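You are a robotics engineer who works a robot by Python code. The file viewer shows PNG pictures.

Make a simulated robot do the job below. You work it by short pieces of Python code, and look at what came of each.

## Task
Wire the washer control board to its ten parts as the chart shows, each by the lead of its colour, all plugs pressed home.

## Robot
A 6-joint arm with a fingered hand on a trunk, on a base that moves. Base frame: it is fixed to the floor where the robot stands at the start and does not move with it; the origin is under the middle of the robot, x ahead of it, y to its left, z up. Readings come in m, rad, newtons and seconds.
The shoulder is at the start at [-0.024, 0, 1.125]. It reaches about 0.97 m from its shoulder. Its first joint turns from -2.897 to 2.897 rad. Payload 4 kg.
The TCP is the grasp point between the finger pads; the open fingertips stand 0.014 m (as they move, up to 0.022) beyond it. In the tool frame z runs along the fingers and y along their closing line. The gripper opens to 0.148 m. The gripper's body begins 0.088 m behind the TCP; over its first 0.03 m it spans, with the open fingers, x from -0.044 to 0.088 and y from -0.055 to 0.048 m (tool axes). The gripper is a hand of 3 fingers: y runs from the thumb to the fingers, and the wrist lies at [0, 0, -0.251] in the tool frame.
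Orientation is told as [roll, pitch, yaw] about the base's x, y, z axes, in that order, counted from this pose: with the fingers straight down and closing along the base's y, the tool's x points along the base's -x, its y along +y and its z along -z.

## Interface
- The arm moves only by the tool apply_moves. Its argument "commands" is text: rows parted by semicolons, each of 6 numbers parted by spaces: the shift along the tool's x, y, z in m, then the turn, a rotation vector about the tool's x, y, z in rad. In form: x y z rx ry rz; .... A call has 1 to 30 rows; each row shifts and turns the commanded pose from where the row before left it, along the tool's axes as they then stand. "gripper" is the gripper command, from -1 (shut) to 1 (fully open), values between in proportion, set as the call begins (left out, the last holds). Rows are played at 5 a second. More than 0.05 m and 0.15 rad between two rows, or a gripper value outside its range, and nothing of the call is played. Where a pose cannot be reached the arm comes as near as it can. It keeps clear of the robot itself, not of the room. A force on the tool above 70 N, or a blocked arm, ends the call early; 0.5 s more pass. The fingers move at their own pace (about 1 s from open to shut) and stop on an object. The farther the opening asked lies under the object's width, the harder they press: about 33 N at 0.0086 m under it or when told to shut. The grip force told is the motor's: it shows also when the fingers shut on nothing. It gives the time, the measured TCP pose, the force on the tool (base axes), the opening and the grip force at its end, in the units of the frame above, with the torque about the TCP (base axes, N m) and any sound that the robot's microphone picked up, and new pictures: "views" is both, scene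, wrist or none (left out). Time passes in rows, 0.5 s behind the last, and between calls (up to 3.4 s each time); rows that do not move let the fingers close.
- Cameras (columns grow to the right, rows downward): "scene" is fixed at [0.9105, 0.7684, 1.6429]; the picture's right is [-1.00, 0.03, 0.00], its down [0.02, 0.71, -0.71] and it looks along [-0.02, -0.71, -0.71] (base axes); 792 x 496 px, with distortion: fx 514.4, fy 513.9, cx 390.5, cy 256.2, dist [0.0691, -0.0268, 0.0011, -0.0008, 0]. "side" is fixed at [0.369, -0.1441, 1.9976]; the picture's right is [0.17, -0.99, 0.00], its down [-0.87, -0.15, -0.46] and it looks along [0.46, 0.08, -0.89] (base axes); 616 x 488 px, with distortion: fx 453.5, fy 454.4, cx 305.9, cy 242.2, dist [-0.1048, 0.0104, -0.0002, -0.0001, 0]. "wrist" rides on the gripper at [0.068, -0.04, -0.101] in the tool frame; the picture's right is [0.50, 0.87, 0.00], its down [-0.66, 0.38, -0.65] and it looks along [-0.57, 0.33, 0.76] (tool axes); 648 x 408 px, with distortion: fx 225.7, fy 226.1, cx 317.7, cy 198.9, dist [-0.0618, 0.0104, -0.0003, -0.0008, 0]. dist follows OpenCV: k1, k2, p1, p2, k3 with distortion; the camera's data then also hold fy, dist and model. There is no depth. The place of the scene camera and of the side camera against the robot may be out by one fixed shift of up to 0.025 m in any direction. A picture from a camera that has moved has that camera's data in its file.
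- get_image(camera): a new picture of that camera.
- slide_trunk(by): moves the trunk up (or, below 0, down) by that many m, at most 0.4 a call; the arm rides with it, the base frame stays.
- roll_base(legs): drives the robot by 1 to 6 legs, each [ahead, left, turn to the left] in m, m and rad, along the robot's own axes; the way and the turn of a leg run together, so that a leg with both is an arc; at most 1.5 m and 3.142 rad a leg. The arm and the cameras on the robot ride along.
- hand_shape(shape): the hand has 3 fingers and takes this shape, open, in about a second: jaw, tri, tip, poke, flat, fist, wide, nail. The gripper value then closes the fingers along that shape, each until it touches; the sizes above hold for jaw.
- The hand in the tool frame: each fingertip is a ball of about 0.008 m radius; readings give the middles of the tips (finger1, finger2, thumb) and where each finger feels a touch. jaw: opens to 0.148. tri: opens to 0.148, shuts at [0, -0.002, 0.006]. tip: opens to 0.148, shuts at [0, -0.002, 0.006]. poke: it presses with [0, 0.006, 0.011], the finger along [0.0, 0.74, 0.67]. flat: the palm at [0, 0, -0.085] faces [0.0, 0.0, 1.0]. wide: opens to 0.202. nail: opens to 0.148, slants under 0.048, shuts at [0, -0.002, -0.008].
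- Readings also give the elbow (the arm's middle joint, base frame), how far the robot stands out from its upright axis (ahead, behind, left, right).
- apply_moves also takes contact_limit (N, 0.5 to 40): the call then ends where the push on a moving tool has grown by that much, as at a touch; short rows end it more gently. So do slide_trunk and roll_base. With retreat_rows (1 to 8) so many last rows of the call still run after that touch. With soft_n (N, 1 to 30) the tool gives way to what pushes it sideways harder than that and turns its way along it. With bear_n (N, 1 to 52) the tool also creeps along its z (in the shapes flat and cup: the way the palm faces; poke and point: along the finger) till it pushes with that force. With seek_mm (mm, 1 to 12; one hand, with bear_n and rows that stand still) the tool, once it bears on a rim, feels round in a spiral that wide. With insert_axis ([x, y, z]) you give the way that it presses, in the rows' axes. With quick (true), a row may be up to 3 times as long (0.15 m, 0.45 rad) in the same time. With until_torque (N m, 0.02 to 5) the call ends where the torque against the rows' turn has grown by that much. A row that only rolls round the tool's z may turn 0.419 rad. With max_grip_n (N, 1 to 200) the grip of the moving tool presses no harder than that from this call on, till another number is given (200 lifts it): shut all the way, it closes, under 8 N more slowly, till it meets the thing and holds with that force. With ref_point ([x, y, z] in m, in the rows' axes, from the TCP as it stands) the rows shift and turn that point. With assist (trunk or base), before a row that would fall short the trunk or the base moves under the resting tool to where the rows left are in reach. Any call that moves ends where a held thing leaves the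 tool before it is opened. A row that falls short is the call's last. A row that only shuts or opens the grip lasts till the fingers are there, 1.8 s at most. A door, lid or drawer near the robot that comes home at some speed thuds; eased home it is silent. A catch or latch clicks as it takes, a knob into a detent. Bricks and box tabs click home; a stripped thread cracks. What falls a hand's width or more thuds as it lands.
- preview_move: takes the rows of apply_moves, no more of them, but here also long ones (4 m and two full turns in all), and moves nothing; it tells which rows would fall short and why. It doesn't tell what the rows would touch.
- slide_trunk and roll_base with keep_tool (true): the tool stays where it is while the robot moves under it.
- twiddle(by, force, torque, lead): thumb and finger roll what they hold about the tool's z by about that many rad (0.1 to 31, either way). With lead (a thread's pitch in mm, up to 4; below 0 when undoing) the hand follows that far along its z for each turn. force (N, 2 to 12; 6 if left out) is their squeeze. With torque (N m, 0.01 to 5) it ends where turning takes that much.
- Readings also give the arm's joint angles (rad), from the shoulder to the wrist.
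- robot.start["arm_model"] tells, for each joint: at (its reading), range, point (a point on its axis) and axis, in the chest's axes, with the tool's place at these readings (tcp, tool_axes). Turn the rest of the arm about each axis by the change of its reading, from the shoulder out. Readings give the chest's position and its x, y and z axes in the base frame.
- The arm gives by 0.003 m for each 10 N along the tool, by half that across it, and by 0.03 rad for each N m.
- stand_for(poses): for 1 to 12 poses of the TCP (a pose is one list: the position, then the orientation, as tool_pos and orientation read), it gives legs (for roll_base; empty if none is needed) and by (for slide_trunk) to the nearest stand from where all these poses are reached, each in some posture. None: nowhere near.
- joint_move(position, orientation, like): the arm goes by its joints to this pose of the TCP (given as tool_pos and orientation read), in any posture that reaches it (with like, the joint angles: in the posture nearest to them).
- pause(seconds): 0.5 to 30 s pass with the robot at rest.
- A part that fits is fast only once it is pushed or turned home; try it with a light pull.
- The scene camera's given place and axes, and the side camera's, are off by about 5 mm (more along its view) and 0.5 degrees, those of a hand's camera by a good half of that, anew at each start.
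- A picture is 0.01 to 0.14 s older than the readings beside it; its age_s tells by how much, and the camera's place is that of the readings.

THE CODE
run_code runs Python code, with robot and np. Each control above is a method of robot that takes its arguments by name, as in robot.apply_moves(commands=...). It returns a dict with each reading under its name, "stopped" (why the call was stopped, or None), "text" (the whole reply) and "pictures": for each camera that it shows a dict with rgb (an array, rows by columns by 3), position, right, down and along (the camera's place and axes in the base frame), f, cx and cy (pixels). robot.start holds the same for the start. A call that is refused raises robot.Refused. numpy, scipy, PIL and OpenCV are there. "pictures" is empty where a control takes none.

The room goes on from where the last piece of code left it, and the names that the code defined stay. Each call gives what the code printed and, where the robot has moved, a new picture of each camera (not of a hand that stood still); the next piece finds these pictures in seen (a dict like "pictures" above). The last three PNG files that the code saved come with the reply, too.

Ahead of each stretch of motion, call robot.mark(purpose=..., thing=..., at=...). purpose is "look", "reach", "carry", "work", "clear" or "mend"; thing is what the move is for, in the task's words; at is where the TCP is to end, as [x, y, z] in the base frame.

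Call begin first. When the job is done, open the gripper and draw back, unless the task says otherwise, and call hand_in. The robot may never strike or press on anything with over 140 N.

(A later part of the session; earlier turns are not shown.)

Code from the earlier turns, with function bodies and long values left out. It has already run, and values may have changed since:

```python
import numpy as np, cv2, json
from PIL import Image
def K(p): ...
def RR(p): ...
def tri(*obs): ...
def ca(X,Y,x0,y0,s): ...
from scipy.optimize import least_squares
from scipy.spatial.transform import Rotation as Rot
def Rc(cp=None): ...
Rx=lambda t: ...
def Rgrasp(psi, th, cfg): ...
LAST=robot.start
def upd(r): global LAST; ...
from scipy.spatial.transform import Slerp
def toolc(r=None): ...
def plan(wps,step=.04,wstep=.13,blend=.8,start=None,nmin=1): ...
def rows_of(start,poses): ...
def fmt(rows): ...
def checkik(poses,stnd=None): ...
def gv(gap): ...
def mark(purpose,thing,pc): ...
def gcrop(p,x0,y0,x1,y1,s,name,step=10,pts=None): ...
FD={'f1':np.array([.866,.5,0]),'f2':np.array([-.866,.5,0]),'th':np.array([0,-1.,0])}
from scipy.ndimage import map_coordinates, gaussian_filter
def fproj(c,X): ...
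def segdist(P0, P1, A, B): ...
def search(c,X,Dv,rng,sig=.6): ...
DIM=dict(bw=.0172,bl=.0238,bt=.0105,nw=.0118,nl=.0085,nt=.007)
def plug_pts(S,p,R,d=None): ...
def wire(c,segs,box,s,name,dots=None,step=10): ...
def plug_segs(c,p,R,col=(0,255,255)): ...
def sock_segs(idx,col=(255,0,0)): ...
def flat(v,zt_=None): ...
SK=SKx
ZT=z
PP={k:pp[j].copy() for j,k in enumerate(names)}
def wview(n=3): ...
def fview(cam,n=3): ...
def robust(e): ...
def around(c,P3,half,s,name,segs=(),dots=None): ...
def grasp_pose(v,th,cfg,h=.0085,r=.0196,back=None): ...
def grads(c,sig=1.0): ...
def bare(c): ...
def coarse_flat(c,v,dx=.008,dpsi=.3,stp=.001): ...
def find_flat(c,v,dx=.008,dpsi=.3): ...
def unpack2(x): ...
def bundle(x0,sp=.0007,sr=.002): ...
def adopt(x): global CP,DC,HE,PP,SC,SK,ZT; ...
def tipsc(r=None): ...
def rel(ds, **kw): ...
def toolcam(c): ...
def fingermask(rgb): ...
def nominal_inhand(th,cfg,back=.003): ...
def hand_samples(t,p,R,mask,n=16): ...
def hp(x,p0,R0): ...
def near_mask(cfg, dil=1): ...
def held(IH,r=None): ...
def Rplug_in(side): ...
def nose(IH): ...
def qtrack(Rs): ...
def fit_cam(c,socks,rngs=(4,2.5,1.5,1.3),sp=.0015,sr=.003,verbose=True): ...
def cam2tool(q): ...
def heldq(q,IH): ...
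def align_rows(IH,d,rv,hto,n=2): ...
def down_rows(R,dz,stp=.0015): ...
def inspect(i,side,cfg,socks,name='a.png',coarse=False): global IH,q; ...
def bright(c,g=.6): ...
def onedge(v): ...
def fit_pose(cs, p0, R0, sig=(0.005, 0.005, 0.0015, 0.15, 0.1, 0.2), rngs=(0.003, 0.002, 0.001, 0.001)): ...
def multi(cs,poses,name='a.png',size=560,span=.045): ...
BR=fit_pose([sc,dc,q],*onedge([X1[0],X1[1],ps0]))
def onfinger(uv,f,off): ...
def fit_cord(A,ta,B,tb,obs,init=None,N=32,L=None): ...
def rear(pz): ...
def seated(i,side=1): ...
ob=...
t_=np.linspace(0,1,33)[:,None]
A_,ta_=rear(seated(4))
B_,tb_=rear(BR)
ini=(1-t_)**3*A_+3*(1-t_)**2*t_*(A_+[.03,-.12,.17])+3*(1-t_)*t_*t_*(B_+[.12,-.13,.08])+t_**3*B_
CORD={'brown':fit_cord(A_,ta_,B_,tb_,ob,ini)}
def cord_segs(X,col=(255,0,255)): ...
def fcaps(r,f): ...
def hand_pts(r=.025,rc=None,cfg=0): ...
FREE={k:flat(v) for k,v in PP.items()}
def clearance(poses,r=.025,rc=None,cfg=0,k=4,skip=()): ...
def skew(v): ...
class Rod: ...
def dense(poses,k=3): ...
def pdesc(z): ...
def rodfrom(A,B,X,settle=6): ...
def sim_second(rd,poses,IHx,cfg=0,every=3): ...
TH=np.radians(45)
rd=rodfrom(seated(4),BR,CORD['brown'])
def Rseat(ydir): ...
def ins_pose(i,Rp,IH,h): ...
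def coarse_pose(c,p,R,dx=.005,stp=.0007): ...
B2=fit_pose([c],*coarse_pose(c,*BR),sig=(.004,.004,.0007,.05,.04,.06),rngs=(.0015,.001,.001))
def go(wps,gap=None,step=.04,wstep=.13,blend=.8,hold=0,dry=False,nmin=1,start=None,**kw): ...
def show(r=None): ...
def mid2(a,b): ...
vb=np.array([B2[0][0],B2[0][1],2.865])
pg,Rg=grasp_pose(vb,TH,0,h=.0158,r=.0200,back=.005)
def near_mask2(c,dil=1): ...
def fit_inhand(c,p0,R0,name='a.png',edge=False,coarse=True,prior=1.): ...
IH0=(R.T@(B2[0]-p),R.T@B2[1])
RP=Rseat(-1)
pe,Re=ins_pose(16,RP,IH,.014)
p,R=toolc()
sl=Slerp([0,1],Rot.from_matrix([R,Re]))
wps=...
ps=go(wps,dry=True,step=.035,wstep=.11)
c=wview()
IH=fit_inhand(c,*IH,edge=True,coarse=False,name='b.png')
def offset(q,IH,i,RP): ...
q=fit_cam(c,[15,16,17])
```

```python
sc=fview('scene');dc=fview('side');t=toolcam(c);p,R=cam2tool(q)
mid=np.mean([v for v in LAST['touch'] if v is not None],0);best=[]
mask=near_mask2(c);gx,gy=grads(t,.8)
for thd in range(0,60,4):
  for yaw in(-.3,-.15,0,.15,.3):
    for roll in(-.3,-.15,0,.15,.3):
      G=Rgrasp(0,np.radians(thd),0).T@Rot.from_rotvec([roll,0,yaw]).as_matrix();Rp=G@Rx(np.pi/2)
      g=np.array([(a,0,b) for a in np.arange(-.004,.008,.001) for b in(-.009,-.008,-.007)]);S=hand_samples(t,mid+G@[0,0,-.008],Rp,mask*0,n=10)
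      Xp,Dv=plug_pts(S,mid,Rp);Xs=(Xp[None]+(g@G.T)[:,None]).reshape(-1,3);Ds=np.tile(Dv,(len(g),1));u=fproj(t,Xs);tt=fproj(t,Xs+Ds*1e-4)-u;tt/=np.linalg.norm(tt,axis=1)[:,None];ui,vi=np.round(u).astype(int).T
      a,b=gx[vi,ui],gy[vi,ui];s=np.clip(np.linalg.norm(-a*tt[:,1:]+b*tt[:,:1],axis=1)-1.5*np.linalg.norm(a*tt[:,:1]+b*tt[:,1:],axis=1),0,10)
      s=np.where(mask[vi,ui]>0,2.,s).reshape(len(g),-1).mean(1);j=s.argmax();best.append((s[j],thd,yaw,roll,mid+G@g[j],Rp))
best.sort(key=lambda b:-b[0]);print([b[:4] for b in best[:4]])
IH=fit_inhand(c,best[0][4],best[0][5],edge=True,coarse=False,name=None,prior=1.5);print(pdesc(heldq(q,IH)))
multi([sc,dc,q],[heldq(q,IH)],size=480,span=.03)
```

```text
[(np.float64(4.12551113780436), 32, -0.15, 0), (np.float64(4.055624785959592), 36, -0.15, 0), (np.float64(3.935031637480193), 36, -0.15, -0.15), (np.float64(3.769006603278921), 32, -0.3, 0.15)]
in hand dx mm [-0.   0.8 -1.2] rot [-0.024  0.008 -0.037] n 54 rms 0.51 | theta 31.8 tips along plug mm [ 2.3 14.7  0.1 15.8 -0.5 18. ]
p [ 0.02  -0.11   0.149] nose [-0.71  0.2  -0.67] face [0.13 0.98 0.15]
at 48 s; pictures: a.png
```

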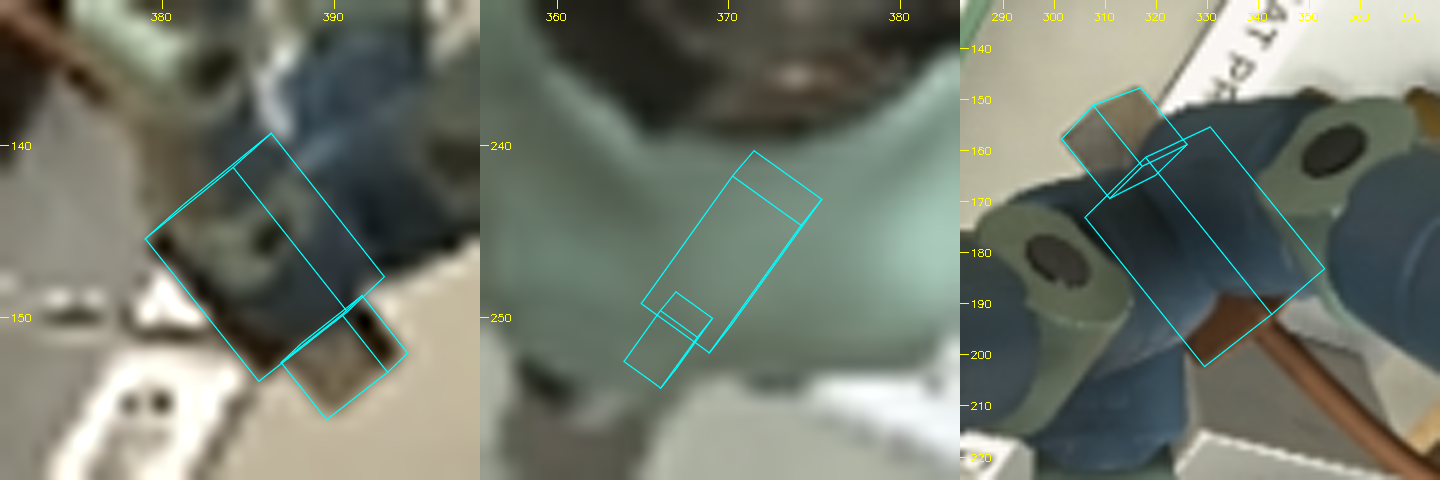

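```python
import copy
Bn=heldq(q,IH);rd0=copy.deepcopy(rd)
for z in dense([(BR[0],BR[1]),(BR[0]+[0,0,.04],BR[1]),(np.array([-.09,-.03,ZT+.12]),mid2(BR,Bn)[1]),Bn],8): rd0.step(B=z)
print('now: twist %.2f'%rd0.twist());wire(sc,cord_segs(rd0.curve()),(300,100,440,250),4,'a.png')
def release(rd,n=40):
    r_=copy.deepcopy(rd)
    for _ in range(n): r_.step()
    Xr=r_.curve();return pdesc(r_.B())+' top %s tw %.2f'%(np.round(Xr[Xr[:,2].argmax()]-[0,0,ZT],3),r_.twist())
print('drop now',release(rd0))
def toolfor(z,IH): R=z[1]@IH[1].T;return z[0]-R@IH[0],R
for lend in(.27,.30):
    Pe=onedge([-.088,lend,1.80]);Pe=(Pe[0]+[0,0,.004],Pe[1]);pe,Re=toolfor(Pe,IH);p,R=toolc();sl=Slerp([0,1],Rot.from_matrix([R,Re]))
    wps=[(np.array([-.085,-.06,ZT+.095]),sl(.3).as_matrix()),(np.array([-.115,.08,ZT+.06]),sl(.7).as_matrix()),(pe+[0,-.03,.012],Re),(pe,Re)]
    ps=go(wps,dry=True,step=.045,wstep=.14);print(clearance(ps,r=.01,rc=.001))
    r2=sim_second(rd0,[(p,R)]+ps,IH);print(release(r2))
```

```text
now: twist -2.92
drop now p [ 0.073 -0.134  0.011] nose [-0.75 -0.35 -0.56] face [ 0.53  0.19 -0.83] top [0.097 0.002 0.147] tw -0.50
13 rows margin 0.53 reach 0.508 jump 0.14
[((15.2, 12, 4), 'board'), ((15.3, 12, 0), 'table'), ((22.6, 12, 8), 'sock0'), ((29.0, 11, 8), 'sock1')]
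hand-cord mm [41 41 42 43 44 43 42 40 37] twist -4.81
p [-0.062  0.271  0.009] nose [0.63 0.78 0.01] face [ 0.39 -0.32  0.86] top [-0.06   0.05   0.107] tw -0.56
13 rows margin 0.52 reach 0.508 jump 0.14
[((15.2, 12, 4), 'board'), ((15.3, 12, 0), 'table'), ((22.5, 12, 8), 'sock0'), ((31.1, 7, 12), 'pinkR')]
hand-cord mm [41 41 42 43 44 43 41 39 37] twist -5.36
p [-0.064  0.295  0.008] nose [ 0.57  0.82 -0.01] face [ 0.82 -0.57  0.03] top [-0.054  0.062  0.108] tw 0.12
at 48 s; pictures: a.png
```

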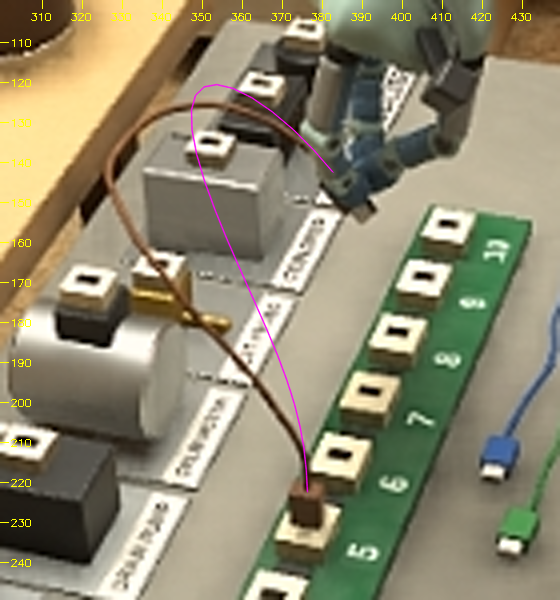

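```python
fl=lambda z:(z[0],z[1]@Rx(np.pi))
cands={}
for nm,Lg,f_ in[('flip .115',.115,fl),('flip .09',.09,fl),('same .09',.09,lambda z:z)]:
    r_=Rod(seated(4),f_(BR),rd.curve() if False else fit_cord(A_,ta_,B_,tb_,ob,ini),Lg=Lg,mp=.2)
    for z in [BR]*4+dense([(BR[0],BR[1]),(BR[0]+[0,0,.04],BR[1]),(np.array([-.09,-.03,ZT+.12]),mid2(BR,Bn)[1]),Bn],8)+[Bn]*5: r_.step(B=f_(z))
    cands[nm]=r_;print(nm,r_.tw0,r_.twist())
cols=[(255,0,255),(0,255,255),(255,0,0)];sg=sum([cord_segs(r_.curve(),k) for r_,k in zip(cands.values(),cols)],[])
Image.fromarray(np.hstack([wire(sc,sg,(300,100,440,250),4,None),cv2.resize(wire(q,sg,(320,0,648,300),2,None),(656,600))])).save('a.png')
```

```text
flip .115 1.0119449733374901 -0.3050695816933917
flip .09 1.0119449733374901 -0.8335105923987743
same .09 -2.1296476802523028 -3.4350452247457195
at 48 s; pictures: a.png
```

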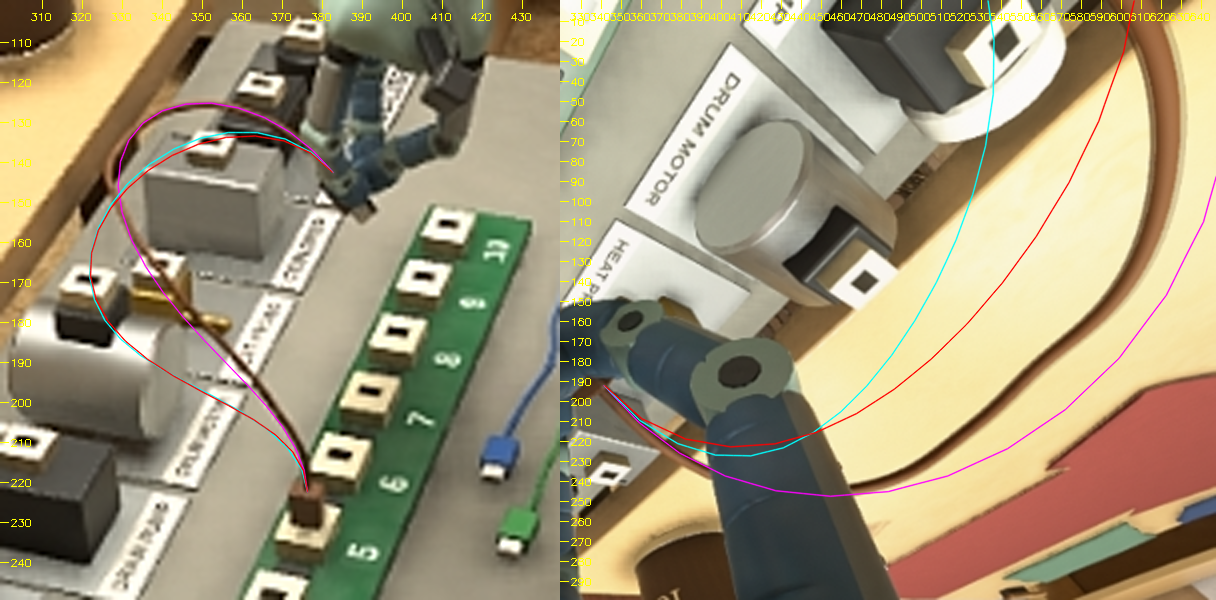

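```python
rd0=cands['flip .115'];rd0.EI=.11**3;IH=fl(IH)
print('drop now',release(rd0))
opts={}
for a_,lend,psi in[(-.088,.29,1.85),(-.095,.30,1.95),(-.10,.27,2.1)]:
    Pe=fl(onedge([a_,lend,psi]));Pe=(Pe[0]+[0,0,.003],Pe[1]);pe,Re=toolfor(Pe,IH);p,R=toolc();sl=Slerp([0,1],Rot.from_matrix([R,Re]))
    wps=[(np.array([-.085,-.06,ZT+.095]),sl(.3).as_matrix()),(np.array([-.115,.08,ZT+.06]),sl(.7).as_matrix()),(pe+[0,-.03,.012],Re),(pe,Re)]
    ps=go(wps,dry=True,step=.045,wstep=.14);print(clearance(ps,r=.01,rc=.001)[:2]);opts[lend]=wps
    r2=sim_second(rd0,[(p,R)]+ps,IH);print(release(r2,60))
```

```text
drop now p [ 0.055 -0.165  0.009] nose [-0.84 -0.44 -0.32] face [ 0.31  0.1  -0.95] top [0.077 0.003 0.13 ] tw -0.77
13 rows margin 0.53 reach 0.508 jump 0.14
[((14.2, 12, 4), 'board'), ((14.3, 12, 0), 'table')]
hand-cord mm [44 42 39 38 37 37 37 36 35] twist -2.34
p [-0.072  0.296  0.008] nose [0.52 0.85 0.01] face [ 0.85 -0.52  0.03] top [-0.057  0.06   0.105] tw 0.15
13 rows margin 0.55 reach 0.508 jump 0.14
[((14.3, 12, 0), 'table'), ((18.2, 12, 4), 'board')]
hand-cord mm [44 42 39 37 37 37 36 36 35] twist -2.50
p [-0.079  0.308  0.008] nose [0.44 0.9  0.  ] face [ 0.9  -0.44  0.01] top [-0.055  0.064  0.104] tw 0.02
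12 rows margin 0.56 reach 0.508 jump 0.15
[((14.3, 11, 0), 'table'), ((20.7, 11, 5), 'board')]
hand-cord mm [44 41 39 37 36 36 36 35] twist -1.98
p [-0.089  0.279  0.009] nose [0.48 0.88 0.02] face [ 0.54 -0.31  0.78] top [-0.063  0.049  0.104] tw -0.47
at 48 s; pictures: none, as the robot has not moved
```

```python
for a_,lend,psi in[(-.08,.33,1.75),(-.065,.345,1.7),(-.09,.335,1.85),(-.085,.35,1.8)]:
    Pe=fl(onedge([a_,lend,psi]));Pe=(Pe[0]+[0,0,.003],Pe[1]);pe,Re=toolfor(Pe,IH);p,R=toolc();sl=Slerp([0,1],Rot.from_matrix([R,Re]))
    wps=[(np.array([-.085,-.06,ZT+.095]),sl(.3).as_matrix()),(np.array([-.105,.09,ZT+.06]),sl(.7).as_matrix()),(pe+[0,-.03,.012],Re),(pe,Re)]
    ps=go(wps,dry=True,step=.045,wstep=.14);print(clearance(ps,r=.01,rc=.001)[:2]);opts[lend]=wps
    r2=sim_second(rd0,[(p,R)]+ps,IH);print(release(r2,60))
```

```text
14 rows margin 0.54 reach 0.508 jump 0.14
[((14.3, 13, 0), 'table'), ((15.5, 13, 4), 'board')]
hand-cord mm [44 42 40 38 37 37 37 36 36 35] twist -3.04
p [-0.067  0.336  0.008] nose [0.32 0.95 0.  ] face [ 0.95 -0.32 -0.02] top [-0.047  0.077  0.102] tw -0.33
15 rows margin 0.53 reach 0.509 jump 0.14
[((14.3, 14, 0), 'table'), ((16.8, 13, 1), 'board')]
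hand-cord mm [44 42 40 38 37 37 37 37 36 35] twist -3.29
p [-0.05   0.349  0.008] nose [0.3  0.96 0.  ] face [ 0.95 -0.3  -0.04] top [-0.041  0.083  0.101] tw -0.51
14 rows margin 0.55 reach 0.508 jump 0.15
[((14.3, 13, 0), 'table'), ((21.8, 12, 4), 'board')]
hand-cord mm [44 42 39 38 37 37 37 36 36 35] twist -3.14
p [-0.076  0.341  0.008] nose [0.24 0.97 0.  ] face [ 0.97 -0.24 -0.03] top [-0.045  0.079  0.102] tw -0.41
14 rows margin 0.55 reach 0.508 jump 0.15
[((14.3, 13, 0), 'table'), ((23.4, 12, 4), 'board')]
hand-cord mm [44 42 39 38 37 37 37 36 35 35] twist -3.41
p [-0.056  0.357  0.006] nose [-0.03  1.   -0.01] face [ 0.01 -0.01 -1.  ] top [-0.015  0.089  0.11 ] tw 0.32
at 48 s; pictures: none, as the robot has not moved
```

```python
wps=opts[.35]
mark('mend','brown plug, set down to grip anew',wps[-1][0])
r=go(wps,step=.045,wstep=.14,max_grip_n=6,gripper=-1)
c=wview();gcrop(bright(c),270,125,380,225,6,'a.png');
```

```text
14 rows margin 0.55 reach 0.508 jump 0.15
t 51.4 tcp [-0.0832  0.3549  0.8937] F [-0.1  0.3 -0.3] gap 0.0002 grip 5.8 |  | 
    err mm [-1.   4.5  2.8]
at 51 s; pictures: scene, wrist, side, a.png
```

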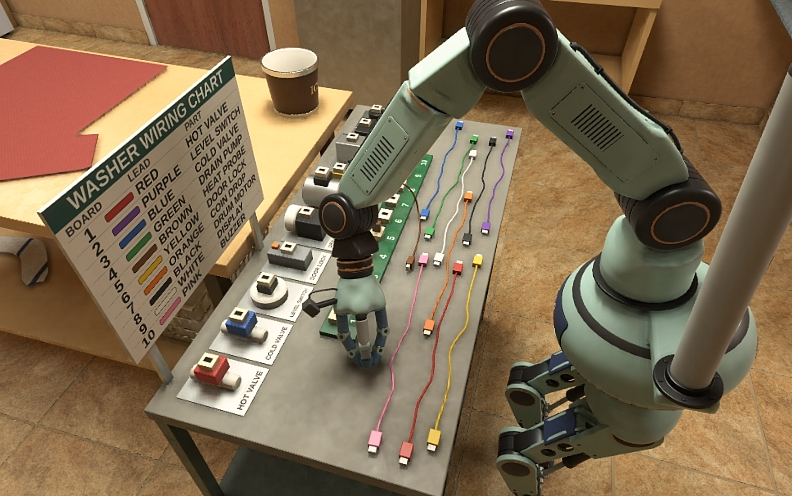

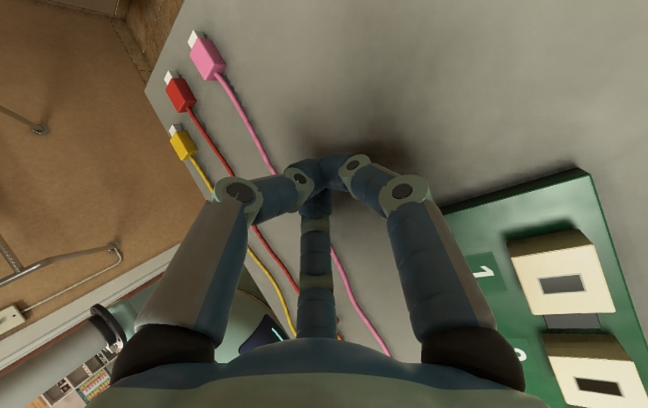

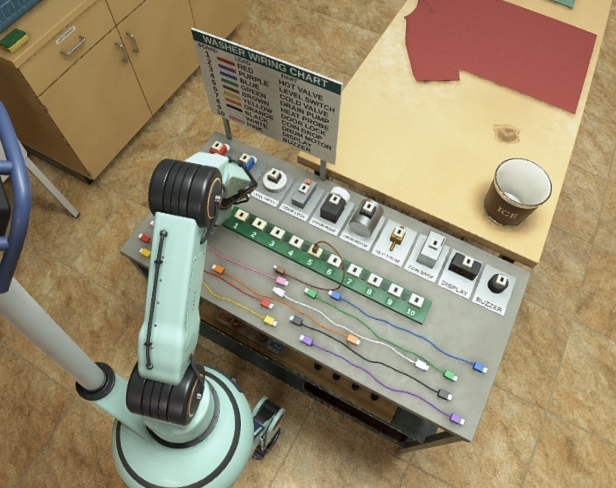

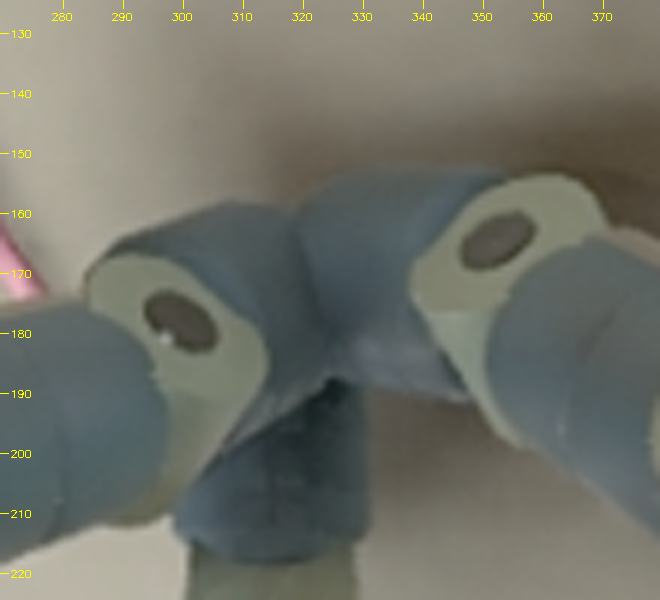

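```python
sc=fview('scene',4);dc=fview('side',4)
Image.fromarray(np.hstack([wire(sc,[],(375,170,455,285),7,None),cv2.resize(wire(dc,[],(260,225,365,310),8,None),(994,805))])).save('a.png')
```

```text
at 51 s; pictures: a.png
```

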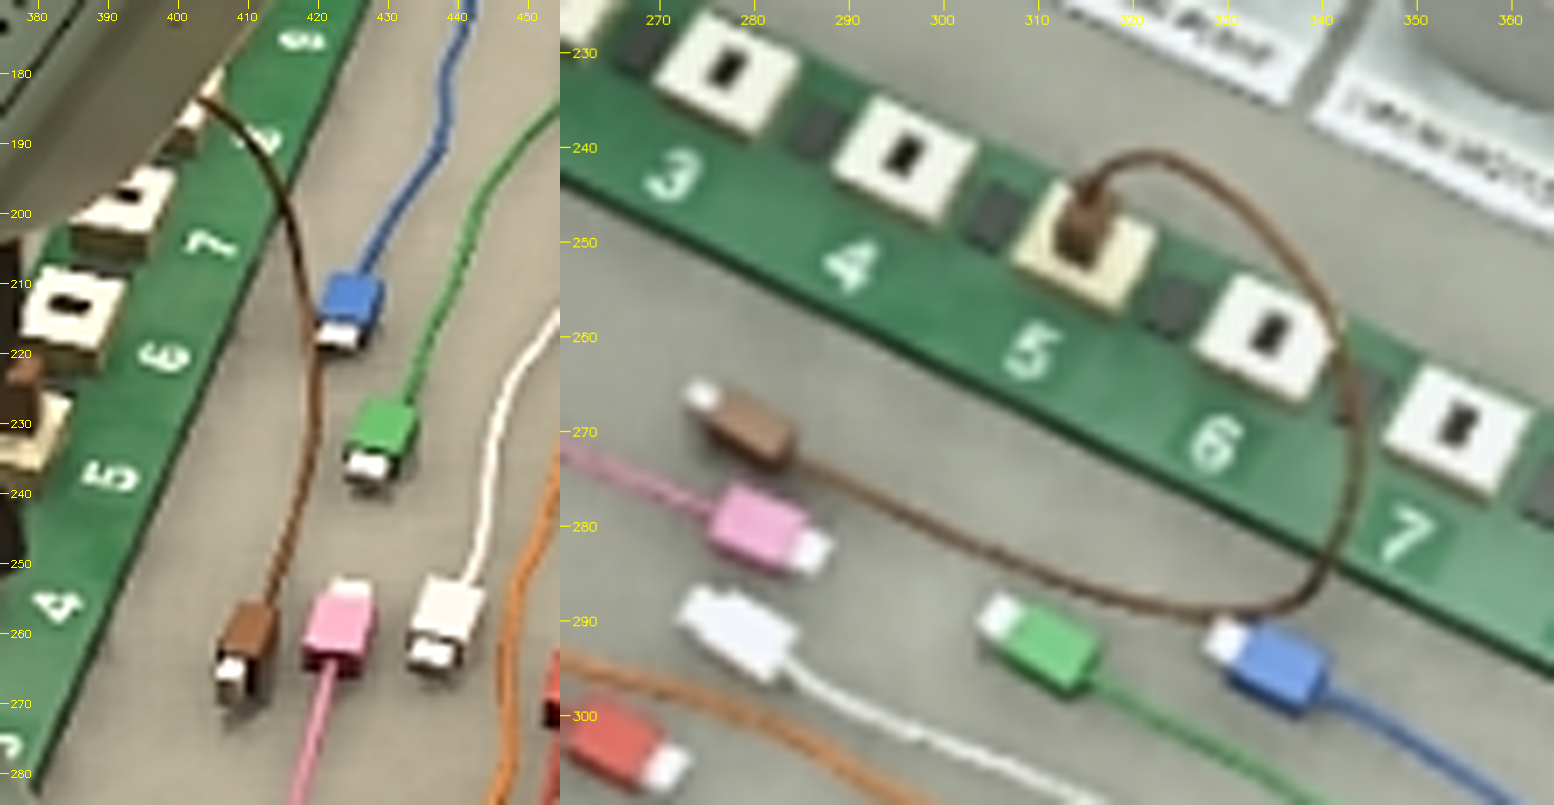

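```python
dd=lambda x,y:(260+(x-560)/9.467-.5,225+y/9.47-.5);ss=lambda x,y:ca(x,y,375,170,7)
X1,e=tri((sc,ss(247,627)),(dc,dd(755,423)));X2,e2=tri((sc,ss(232,668)),(dc,dd(702,395)));print(X1,X2,e[0],e2[0])
BR=fit_pose([sc,dc],*onedge([X1[0],X1[1],np.arctan2(X2[1]-X1[1],X2[0]-X1[0])]),rngs=(.002,.001,.001));multi([sc,dc],[BR,FREE['pinkR']],size=450)
ob=[(dc,[dd(*u) for u in[(1110,168),(1160,156),(1240,205),(1320,305),(1358,440),(1335,555),(1290,605),(1220,613),(1100,590),(950,535),(810,470)]]),(sc,[ss(*u) for u in[(200,100),(255,150),(295,230),(313,330),(313,430),(295,520),(270,595)]])]
B_,tb_=rear(BR);ini=(1-t_)**3*A_+3*(1-t_)**2*t_*(A_+[0,-.05,.2])+3*(1-t_)*t_*t_*(B_+[0,-.27,0])+t_**3*B_
CORD['brown']=fit_cord(A_,ta_,B_,tb_,ob,ini);print((CORD['brown']-[0,0,ZT])[::3]);FREE['brownR']=BR
vb=np.array([BR[0][0],BR[0][1],np.arctan2(BR[1][1,0],BR[1][0,0])])
for thd in(25,35,45,55):
    for h in(.011,.014):
        print(thd,h,[(v[0],n) for v,n in clearance([grasp_pose(vb,np.radians(thd),0,h=h,r=.0185,back=.003)],r=.0185,skip=('brownR',))])
```

```text
[-0.0916  0.088   0.8771] [-0.0916  0.1057  0.8772] 4.805944763793617e-05 0.00018543516827805766
pose [-0.093   0.0893  0.0096] nose dir [0.0436 0.9982 0.04  ] psi 1.527 width dir [ 0.1154 -0.0448  0.9923] rms 0.68
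[[ 0.      0.03    0.0483]
 [ 0.0025  0.0206  0.0825]
 [-0.0019 -0.0061  0.1049]
 [-0.0146 -0.0391  0.1067]
 [-0.0315 -0.0657  0.0903]
 [-0.049  -0.079   0.0622]
 [-0.0652 -0.0759  0.0307]
 [-0.0773 -0.0516  0.0085]
 [-0.0851 -0.0173  0.0022]
 [-0.0898  0.0183  0.0036]
 [-0.0925  0.0539  0.0072]]
25 0.011 [(-7.3, 'pinkR'), (2.2, 'table'), (9.2, 'cord brown'), (10.7, 'whiteL')]
25 0.014 [(-6.4, 'pinkR'), (5.2, 'table'), (9.7, 'cord brown'), (12.4, 'whiteL')]
35 0.011 [(-7.4, 'pinkR'), (2.1, 'table'), (8.8, 'whiteL'), (9.2, 'cord brown')]
35 0.014 [(-6.5, 'pinkR'), (5.1, 'table'), (9.7, 'cord brown'), (10.6, 'whiteL')]
45 0.011 [(-8.2, 'pinkR'), (1.9, 'table'), (6.0, 'whiteL'), (8.7, 'board')]
45 0.014 [(-6.5, 'pinkR'), (4.9, 'table'), (8.1, 'whiteL'), (9.7, 'cord brown')]
55 0.011 [(-8.3, 'pinkR'), (1.8, 'table'), (1.9, 'whiteL'), (3.5, 'board')]
55 0.014 [(-6.5, 'pinkR'), (4.2, 'whiteL'), (4.8, 'table'), (6.3, 'board')]
at 51 s; pictures: a.png
```

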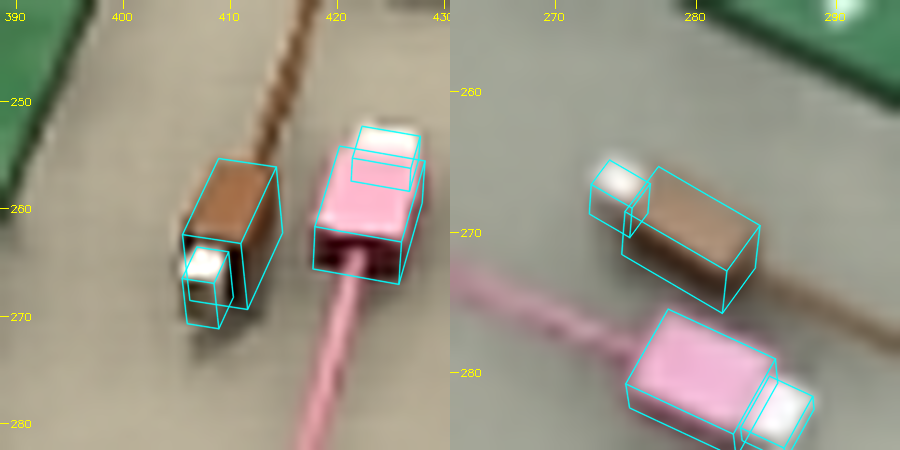

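```python
for thd in(25,30,35):
    for back in(-.006,-.008,-.010):
        print(thd,back,[(v[0],n) for v,n in clearance([grasp_pose(vb,np.radians(thd),0,h=.013,r=.019,back=back)],r=.019,skip=('brownR',),k=2)])
rds=[Rod(seated(4),f_(BR),CORD['brown'],Lg=.11,mp=.2) for f_ in(lambda z:z,fl)];print([r_.tw0 for r_ in rds])
k=int(abs(rds[1].tw0)<abs(rds[0].tw0));rd=rds[k];f_=fl if k else (lambda z:z);BR=f_(BR)
for _ in range(5): rd.step(B=BR)
print('rest',release(rd))
for tg in[(-.092,.15,1.55),(-.092,.135,1.55)]:
    r2=copy.deepcopy(rd)
    for z in dense([BR,f_(onedge(tg))],10): r2.step(B=z)
    print(release(r2));CORD['t']=r2.curve()
    print([(v[0],n) for v,n in clearance([grasp_pose(tg,np.radians(52),0,h=.012,r=.019,back=.005)],r=.019,skip=('brownR','cord brown'))]);CORD.pop('t')
```

```text
25 -0.006 [(-0.3, 'pinkR'), (4.2, 'table')]
25 -0.008 [(0.9, 'pinkR'), (4.2, 'table')]
25 -0.01 [(2.4, 'pinkR'), (4.2, 'table')]
30 -0.006 [(-1.1, 'pinkR'), (4.2, 'table')]
30 -0.008 [(0.2, 'pinkR'), (4.2, 'table')]
30 -0.01 [(1.7, 'pinkR'), (4.2, 'table')]
35 -0.006 [(-1.9, 'pinkR'), (4.1, 'table')]
35 -0.008 [(-0.6, 'pinkR'), (4.1, 'table')]
35 -0.01 [(0.6, 'pinkR'), (4.1, 'table')]
[np.float64(-2.904949423128199), np.float64(0.23664323046159405)]
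rest p [-0.095  0.089  0.009] nose [0.19 0.97 0.13] face [-0.98  0.19  0.01] top [-0.022 -0.028  0.109] tw -0.21
p [-0.075  0.145  0.006] nose [0.69 0.72 0.08] face [-0.09 -0.02  1.  ] top [-0.055 -0.001  0.107] tw 0.36
[(2.8, 'table'), (5.4, 'board'), (9.1, 'cord t'), (14.4, 'pinkR')]
p [-0.089  0.136  0.009] nose [0.39 0.91 0.12] face [-0.92  0.38  0.11] top [-0.044 -0.016  0.106] tw -0.67
[(2.8, 'table'), (5.4, 'board'), (7.9, 'pinkR'), (9.1, 'cord t')]
at 51 s; pictures: none, as the robot has not moved
```

```python
TH=np.radians(28)
pg,Rg=grasp_pose(vb,TH,0,h=.0128,r=.0195,back=-.008);hov=pg+[0,-.005,.028]
p,R=toolc();wps=[(np.array([-.088,.30,ZT+.062]),mid2((p,R),(pg,Rg))[1]),(hov+[0,.04,.012],Rg),(hov,Rg)]
ps=go(wps,dry=True,step=.04);print(clearance(ps,r=.02),clearance([(pg,Rg)],r=.0195,skip=('brownR',)))
mark('mend','brown plug, slide clear of pink',hov)
r=go(wps,gap=.025,step=.04,hold=2)
c=wview();B2=fit_pose([c,fview('scene')],*coarse_pose(c,*BR,dx=.003),sig=(.003,.003,.0007,.06,.04,.06),rngs=(.0015,.001,.001));print('moved',B2[0]-BR[0])
pk=find_flat(c,PP['pinkR'],dx=.004,dpsi=.05);wl=find_flat(c,PP['whiteL'],dx=.004,dpsi=.05)
around(c,B2[0],60,6,'a.png',plug_segs(c,*B2)+plug_segs(c,*flat(pk))+plug_segs(c,*flat(wl)));
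```

```text
8 rows margin 0.41 reach 0.485 jump 0.10
[((17.2, 7, 12), 'brownR'), ((20.8, 7, 12), 'pinkR'), ((21.8, 0, 0), 'table'), ((26.7, 0, 4), 'board')] [((0.4, 0, 14), 'pinkR'), ((4.0, 0, 0), 'table'), ((12.0, 0, 4), 'board'), ((14.3, 0, 17), 'whiteL')]
10 rows margin 0.41 reach 0.485 jump 0.10
t 53.4 tcp [-0.092   0.0935  0.9087] F [-0.4 -0.3 -0.3] gap 0.0255 grip 0.1 |  | 
    err mm [ 0.4 -4.6 -1.7]
pose [-0.0929  0.0909  0.0109] nose dir [0.0394 0.999  0.0197] psi 1.531 width dir [-0.0347  0.0211 -0.9992] rms 0.72
moved [0.0001 0.0016 0.0013]
flat [-0.1177  0.0748 -1.51  ] moved [-0.001   0.0015  0.0209]
flat [-0.1473  0.0602  1.5407] moved [-0.0009  0.0018 -0.0376]
at 53 s; pictures: scene, wrist, side, a.png
```

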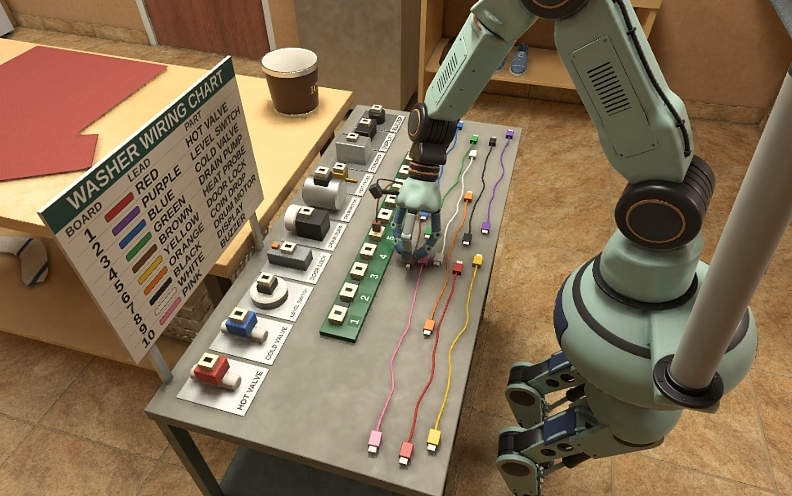

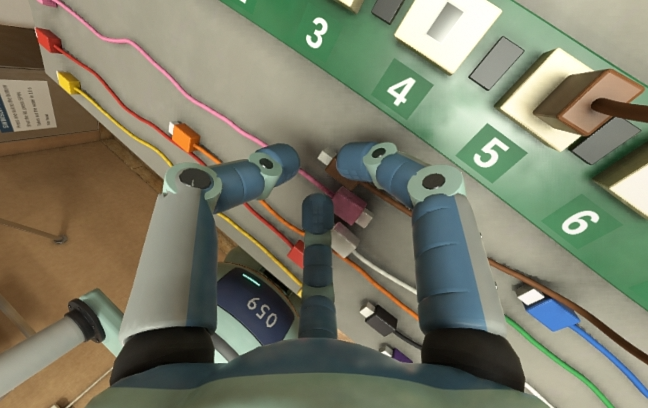

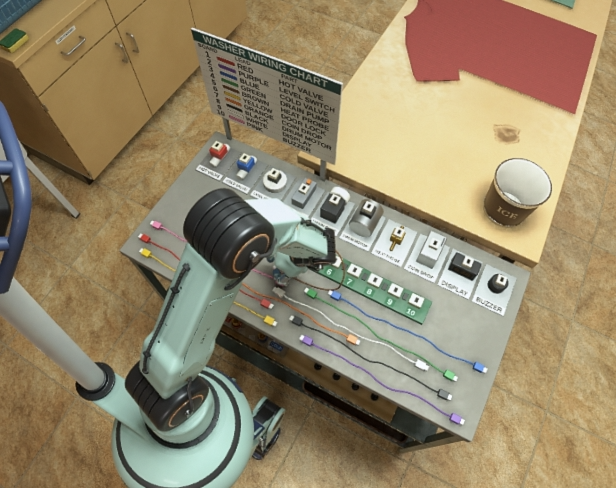

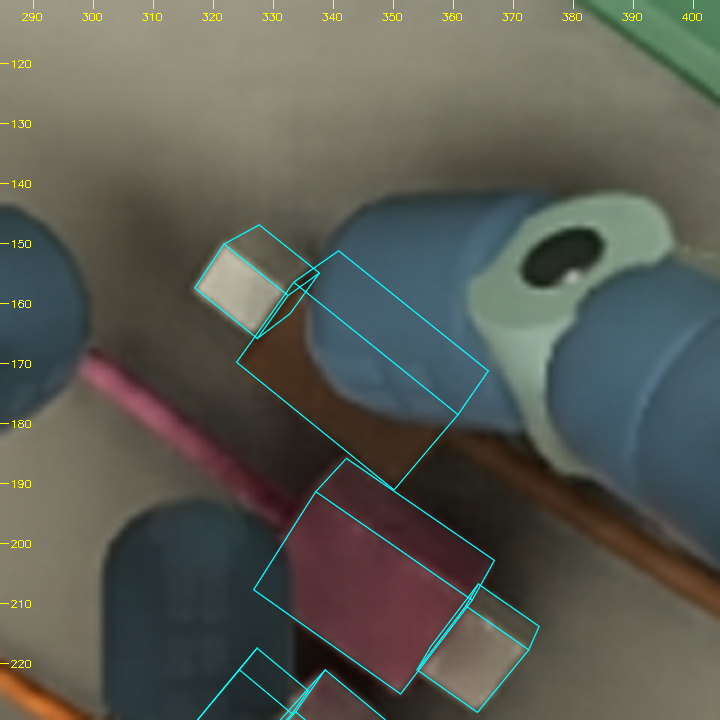

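```python
CMD=cam2tool(c)
def play(rows,**kw):
    global CMD
    for i in range(0,len(rows),30):
        r=upd(robot.apply_moves(commands=fmt(rows[i:i+30]),**kw))
        if r['stopped']: CMD=toolc();break
        p,R=CMD
        for w in rows[i:i+30]: p=p+R@w[:3];R=R@Rot.from_rotvec(w[3:]).as_matrix()
        CMD=(p,R)
    show();print('    off command mm',np.round((toolc()[0]-CMD[0])*1e3,1));return r
def go(wps,gap=None,step=.04,wstep=.13,blend=.8,hold=0,dry=False,nmin=1,start=None,**kw):
    s0,poses=plan(wps,step,wstep,blend,start=CMD if start is None else start,nmin=nmin);rows=rows_of(s0,poses)+[np.zeros(6)]*hold
    ck=checkik(poses);print(len(rows),'rows',ck)
    if dry: return poses
    assert not ck.startswith('unreach')
    if gap is not None: kw['gripper']=gv(gap)
    return play(rows,**kw)
def rel(ds,**kw): return play([np.r_[CMD[1].T@np.array(d,float),0,0,0] for d in ds],**kw)
vb=np.array([-.0932,.0908,1.531]);pg,Rg=grasp_pose(vb,TH,0,h=.0128,r=.0195,back=-.008)
mark('mend','brown plug, slide clear of pink',pg)
r=go([(pg+[0,0,.012],Rg),(pg,Rg)],step=.007,contact_limit=3);print(tipsc()-[0,0,ZT])
r=rel([[0,0,-.0008],[0,0,0]],gripper=gv(.007),max_grip_n=10)
if r['touch'][0] is not None and r['touch'][1] is not None:
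    p,R=CMD;mark('mend','brown plug, slide clear of pink',p+[0,.048,0])
    r=go([(p+[0,.01,.0015],R),(p+[.0,.048,.0],R)],step=.014,hold=1)
c=wview();gcrop(bright(c),270,125,380,225,6,'a.png');
```

```text
6 rows margin 0.43 reach 0.416 jump 0.02
t 55.3 tcp [-0.0922  0.1037  0.8813] F [ 0.  -0.1  2.1] gap 0.0256 grip 0.0 |  | 
    tips [[0.0182, 0.0098, 0.0062], [-0.0172, 0.009, 0.0053], [-0.0004, -0.0201, 0.0057]] touch [None, [-0.0269, 0.0216, -0.0012], None]
    off command mm [ 0.4 -0.9 -1.1]
[[-0.0743  0.0971  0.0115]
 [-0.1097  0.0989  0.0128]
 [-0.0918  0.1242  0.0257]]
t 56.7 tcp [-0.0917  0.1034  0.8806] F [ 0.3  0.7 -0.3] gap 0.0111 grip 10.1 |  | 
    tips [[0.0119, 0.0055, 0.0057], [-0.0117, 0.0041, 0.0053], [0.0009, -0.0098, 0.0035]] touch [[0.006, 0.0051, 0.0061], [-0.0074, 0.0052, 0.0063], [-0.0004, -0.005, 0.0072]]
    off command mm [ 1.  -1.2 -1. ]
6 rows margin 0.40 reach 0.414 jump 0.03
t 58.1 tcp [-0.0946  0.1517  0.8794] F [ 0.4 -0.2 -0.4] gap 0.0107 grip 10.0 |  | 
    tips [[0.0119, 0.0055, 0.0057], [-0.0117, 0.0041, 0.0053], [0.0009, -0.0098, 0.0035]] touch [[0.006, 0.005, 0.006], [-0.0069, 0.0046, 0.0062], [-0.0001, -0.005, 0.0073]]
    off command mm [-2.  -0.8 -2.2]
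at 58 s; pictures: scene, wrist, side, a.png
```

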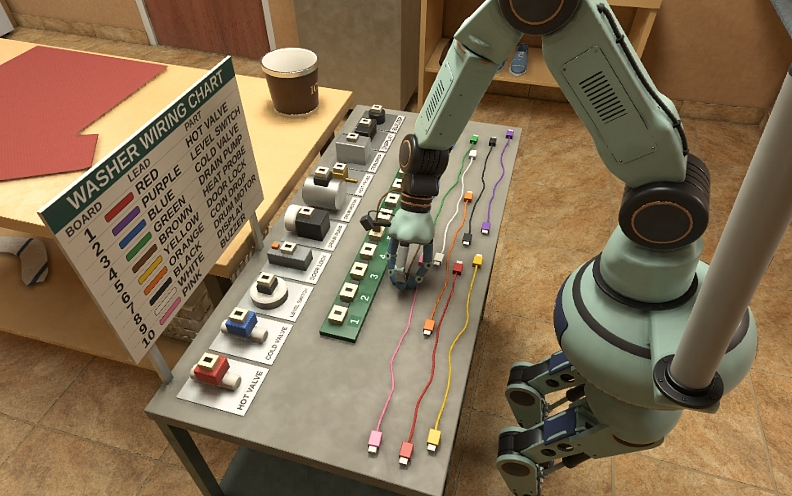

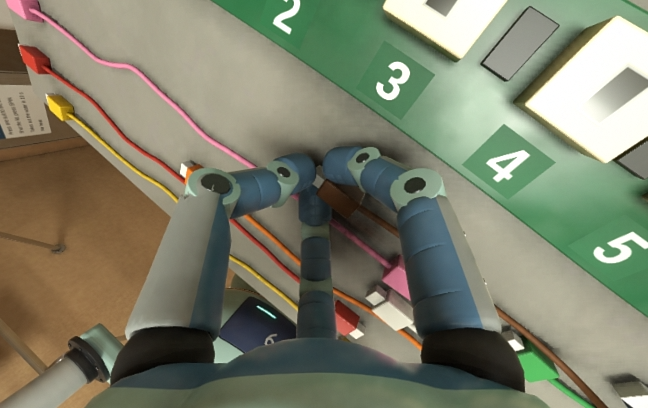

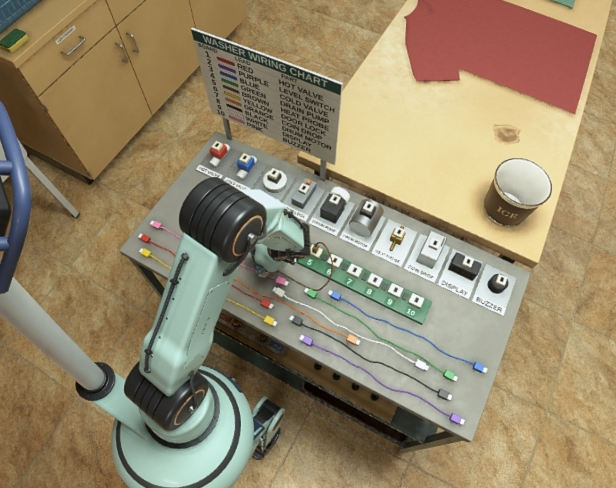

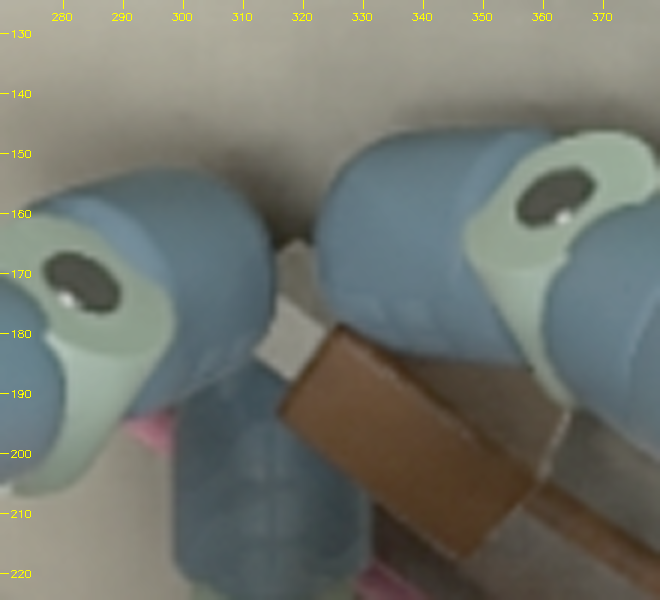

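```python
p,R=cam2tool(c);Bq=(B2[0]+[-.001,.049,-.001],B2[1])
Bq=fit_pose([c],*coarse_pose(c,*Bq,dx=.005),sig=(.003,.003,.001,.06,.08,.06),rngs=(.0015,.001,.001))
TH=np.radians(52);vb=np.array([Bq[0][0],Bq[0][1],np.arctan2(Bq[1][1,0],Bq[1][0,0])])
FREE['brownR']=Bq
pg,Rg=grasp_pose(vb,TH,0,h=.0125,r=.0195,back=.005);print(clearance([(pg,Rg)],r=.0195,skip=('brownR',)))
mark('mend','brown plug, grip anew',pg)
CMD=(p,R);m=mid2((p,R),(pg,Rg))
r=go([(m[0]+[0,0,.001],m[1]),(pg,Rg)],gap=.0245,wstep=.09,hold=2);print(tipsc()-[0,0,ZT])
c=wview();B3_=fit_pose([c],*coarse_pose(c,*Bq,dx=.005),sig=(.003,.003,.001,.15,.08,.2),rngs=(.002,.0015,.001,.001))
around(c,B3_[0],55,7,'a.png',plug_segs(c,*B3_));
```

```text
pose [-0.0964  0.14    0.0099] nose dir [0.0627 0.9968 0.0488] psi 1.508 width dir [-0.0394  0.0513 -0.9979] rms 0.40
[((3.3, 0, 0), 'table'), ((9.0, 0, 8), 'board'), ((12.9, 0, 20), 'whiteL'), ((14.9, 0, 20), 'pinkR')]
8 rows margin 0.40 reach 0.427 jump 0.10
t 59.8 tcp [-0.0945  0.1351  0.8843] F [ 0.2  0.1 -0.1] gap 0.0245 grip 0.0 |  | 
    off command mm [ 2.1 -1.2  0.7]
[[-0.0761  0.132   0.0131]
 [-0.1125  0.1352  0.0135]
 [-0.0933  0.1523  0.0363]]
pose [-0.0933  0.1355  0.0102] nose dir [0.0702 0.9946 0.0767] psi 1.500 width dir [-0.0317  0.0791 -0.9964] rms 0.45
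at 60 s; pictures: scene, wrist, side, a.png
```

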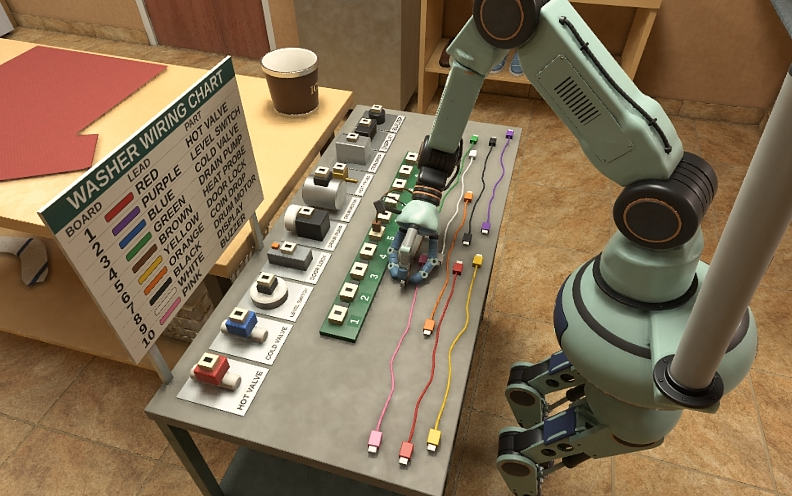

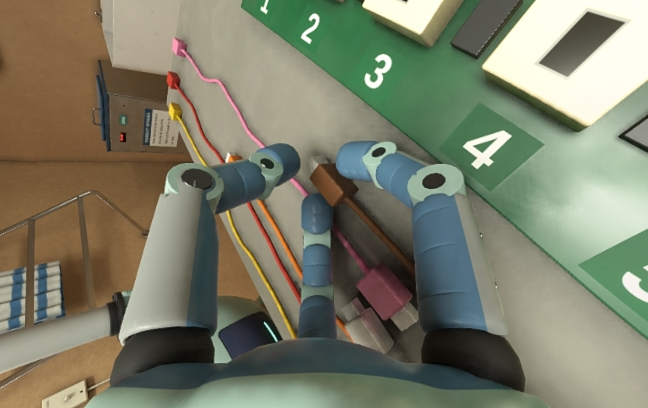

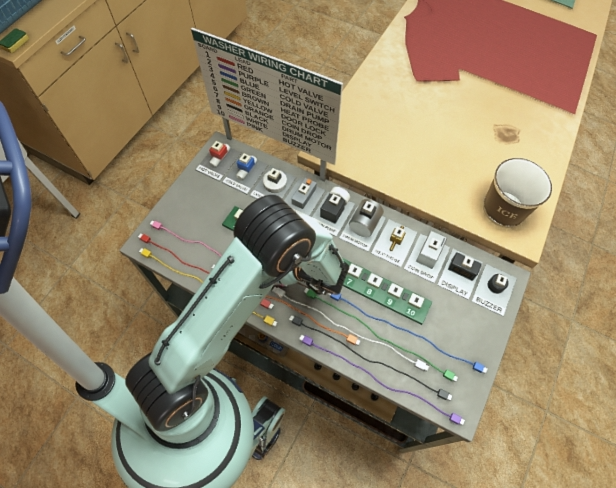

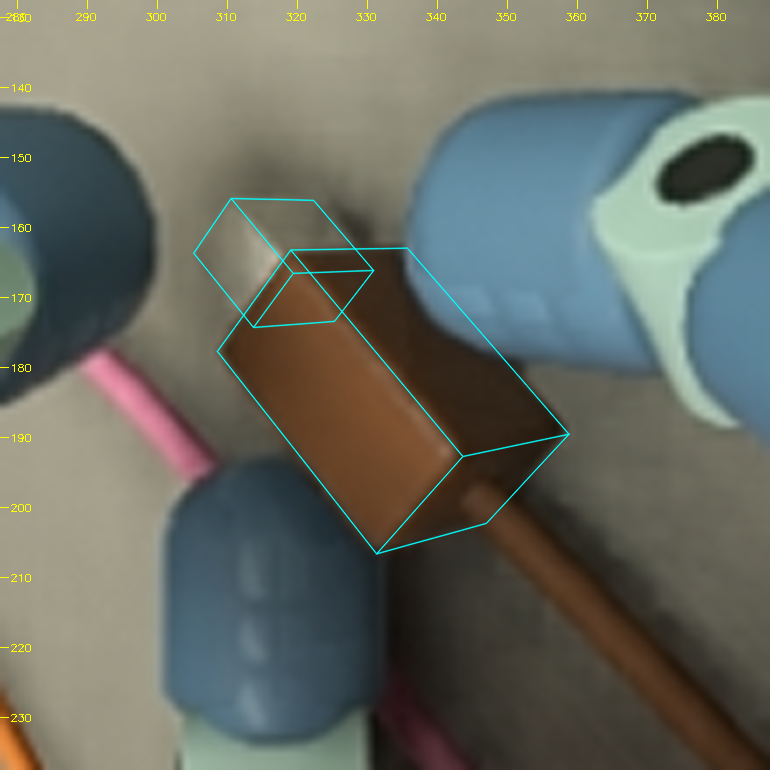

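```python
CMD=cam2tool(c);vb=np.array([B3_[0][0]-.0005,B3_[0][1],1.503]);pg,Rg=grasp_pose(vb,TH,0,h=.0122,r=.0195,back=.0055)
r=go([(pg,Rg)],step=.003,contact_limit=3);print(tipsc()-[0,0,ZT]);IH0=(Rg.T@(B3_[0]-pg+[0,.001,.004]),Rg.T@B3_[1]);IH0[0][0]=0
r=rel([[0,0,-.001],[0,0,-.0005],[0,0,0],[0,0,0],[0,0,0]],gripper=-1,max_grip_n=12)
p,R=CMD;mark('carry','brown plug to the heat probe',p+[0,0,.04])
r=go([(p+[0,-.005,.04],R)],step=.014,hold=1)
c=wview();IH=fit_inhand(c,*IH0,edge=True)
```

```text
2 rows margin 0.48 reach 0.431 jump 0.01
t 60.6 tcp [-0.0933  0.1335  0.8828] F [-0.2  0.6 -0.2] gap 0.0245 grip 0.1 |  | 
    off command mm [ 0.7  2.1 -0.5]
[[-0.075   0.1302  0.0115]
 [-0.1113  0.1337  0.012 ]
 [-0.0919  0.1507  0.0348]]
t 61.8 tcp [-0.0964  0.132   0.8825] F [-0.2  0.2  0.1] gap 0.0064 grip 12.1 |  | 
    tips [[0.0122, 0.0049, 0.0055], [-0.0112, 0.005, 0.0059], [-0.0003, -0.0057, 0.004]] touch [[0.0059, 0.0047, 0.0063], [-0.0062, 0.0054, 0.0056], [-0.0001, -0.0039, 0.0084]]
    off command mm [-2.3  0.7  0.7]
5 rows margin 0.47 reach 0.429 jump 0.03
t 63.1 tcp [-0.0954  0.1285  0.9189] F [-0.7 -0.1 -0.7] gap 0.0064 grip 12.3 |  | 
    tips [[0.0122, 0.0049, 0.0055], [-0.0127, 0.0034, 0.0053], [-0.0003, -0.0057, 0.004]] touch [[0.0062, 0.0056, 0.0062], [-0.0071, 0.005, 0.0061], [0.0, -0.0021, 0.0075]]
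    off command mm [-1.4  2.2 -2.9]
in hand dx mm [-1.  -0.1  2.2] rot [-0.022 -0.156  0.012] n 71 rms 0.53 | theta 56.6 tips along plug mm [ -3.3  -4.4  -2.9  -5.3   1.1 -13.8]
at 63 s; pictures: scene, wrist, side, a.png
```

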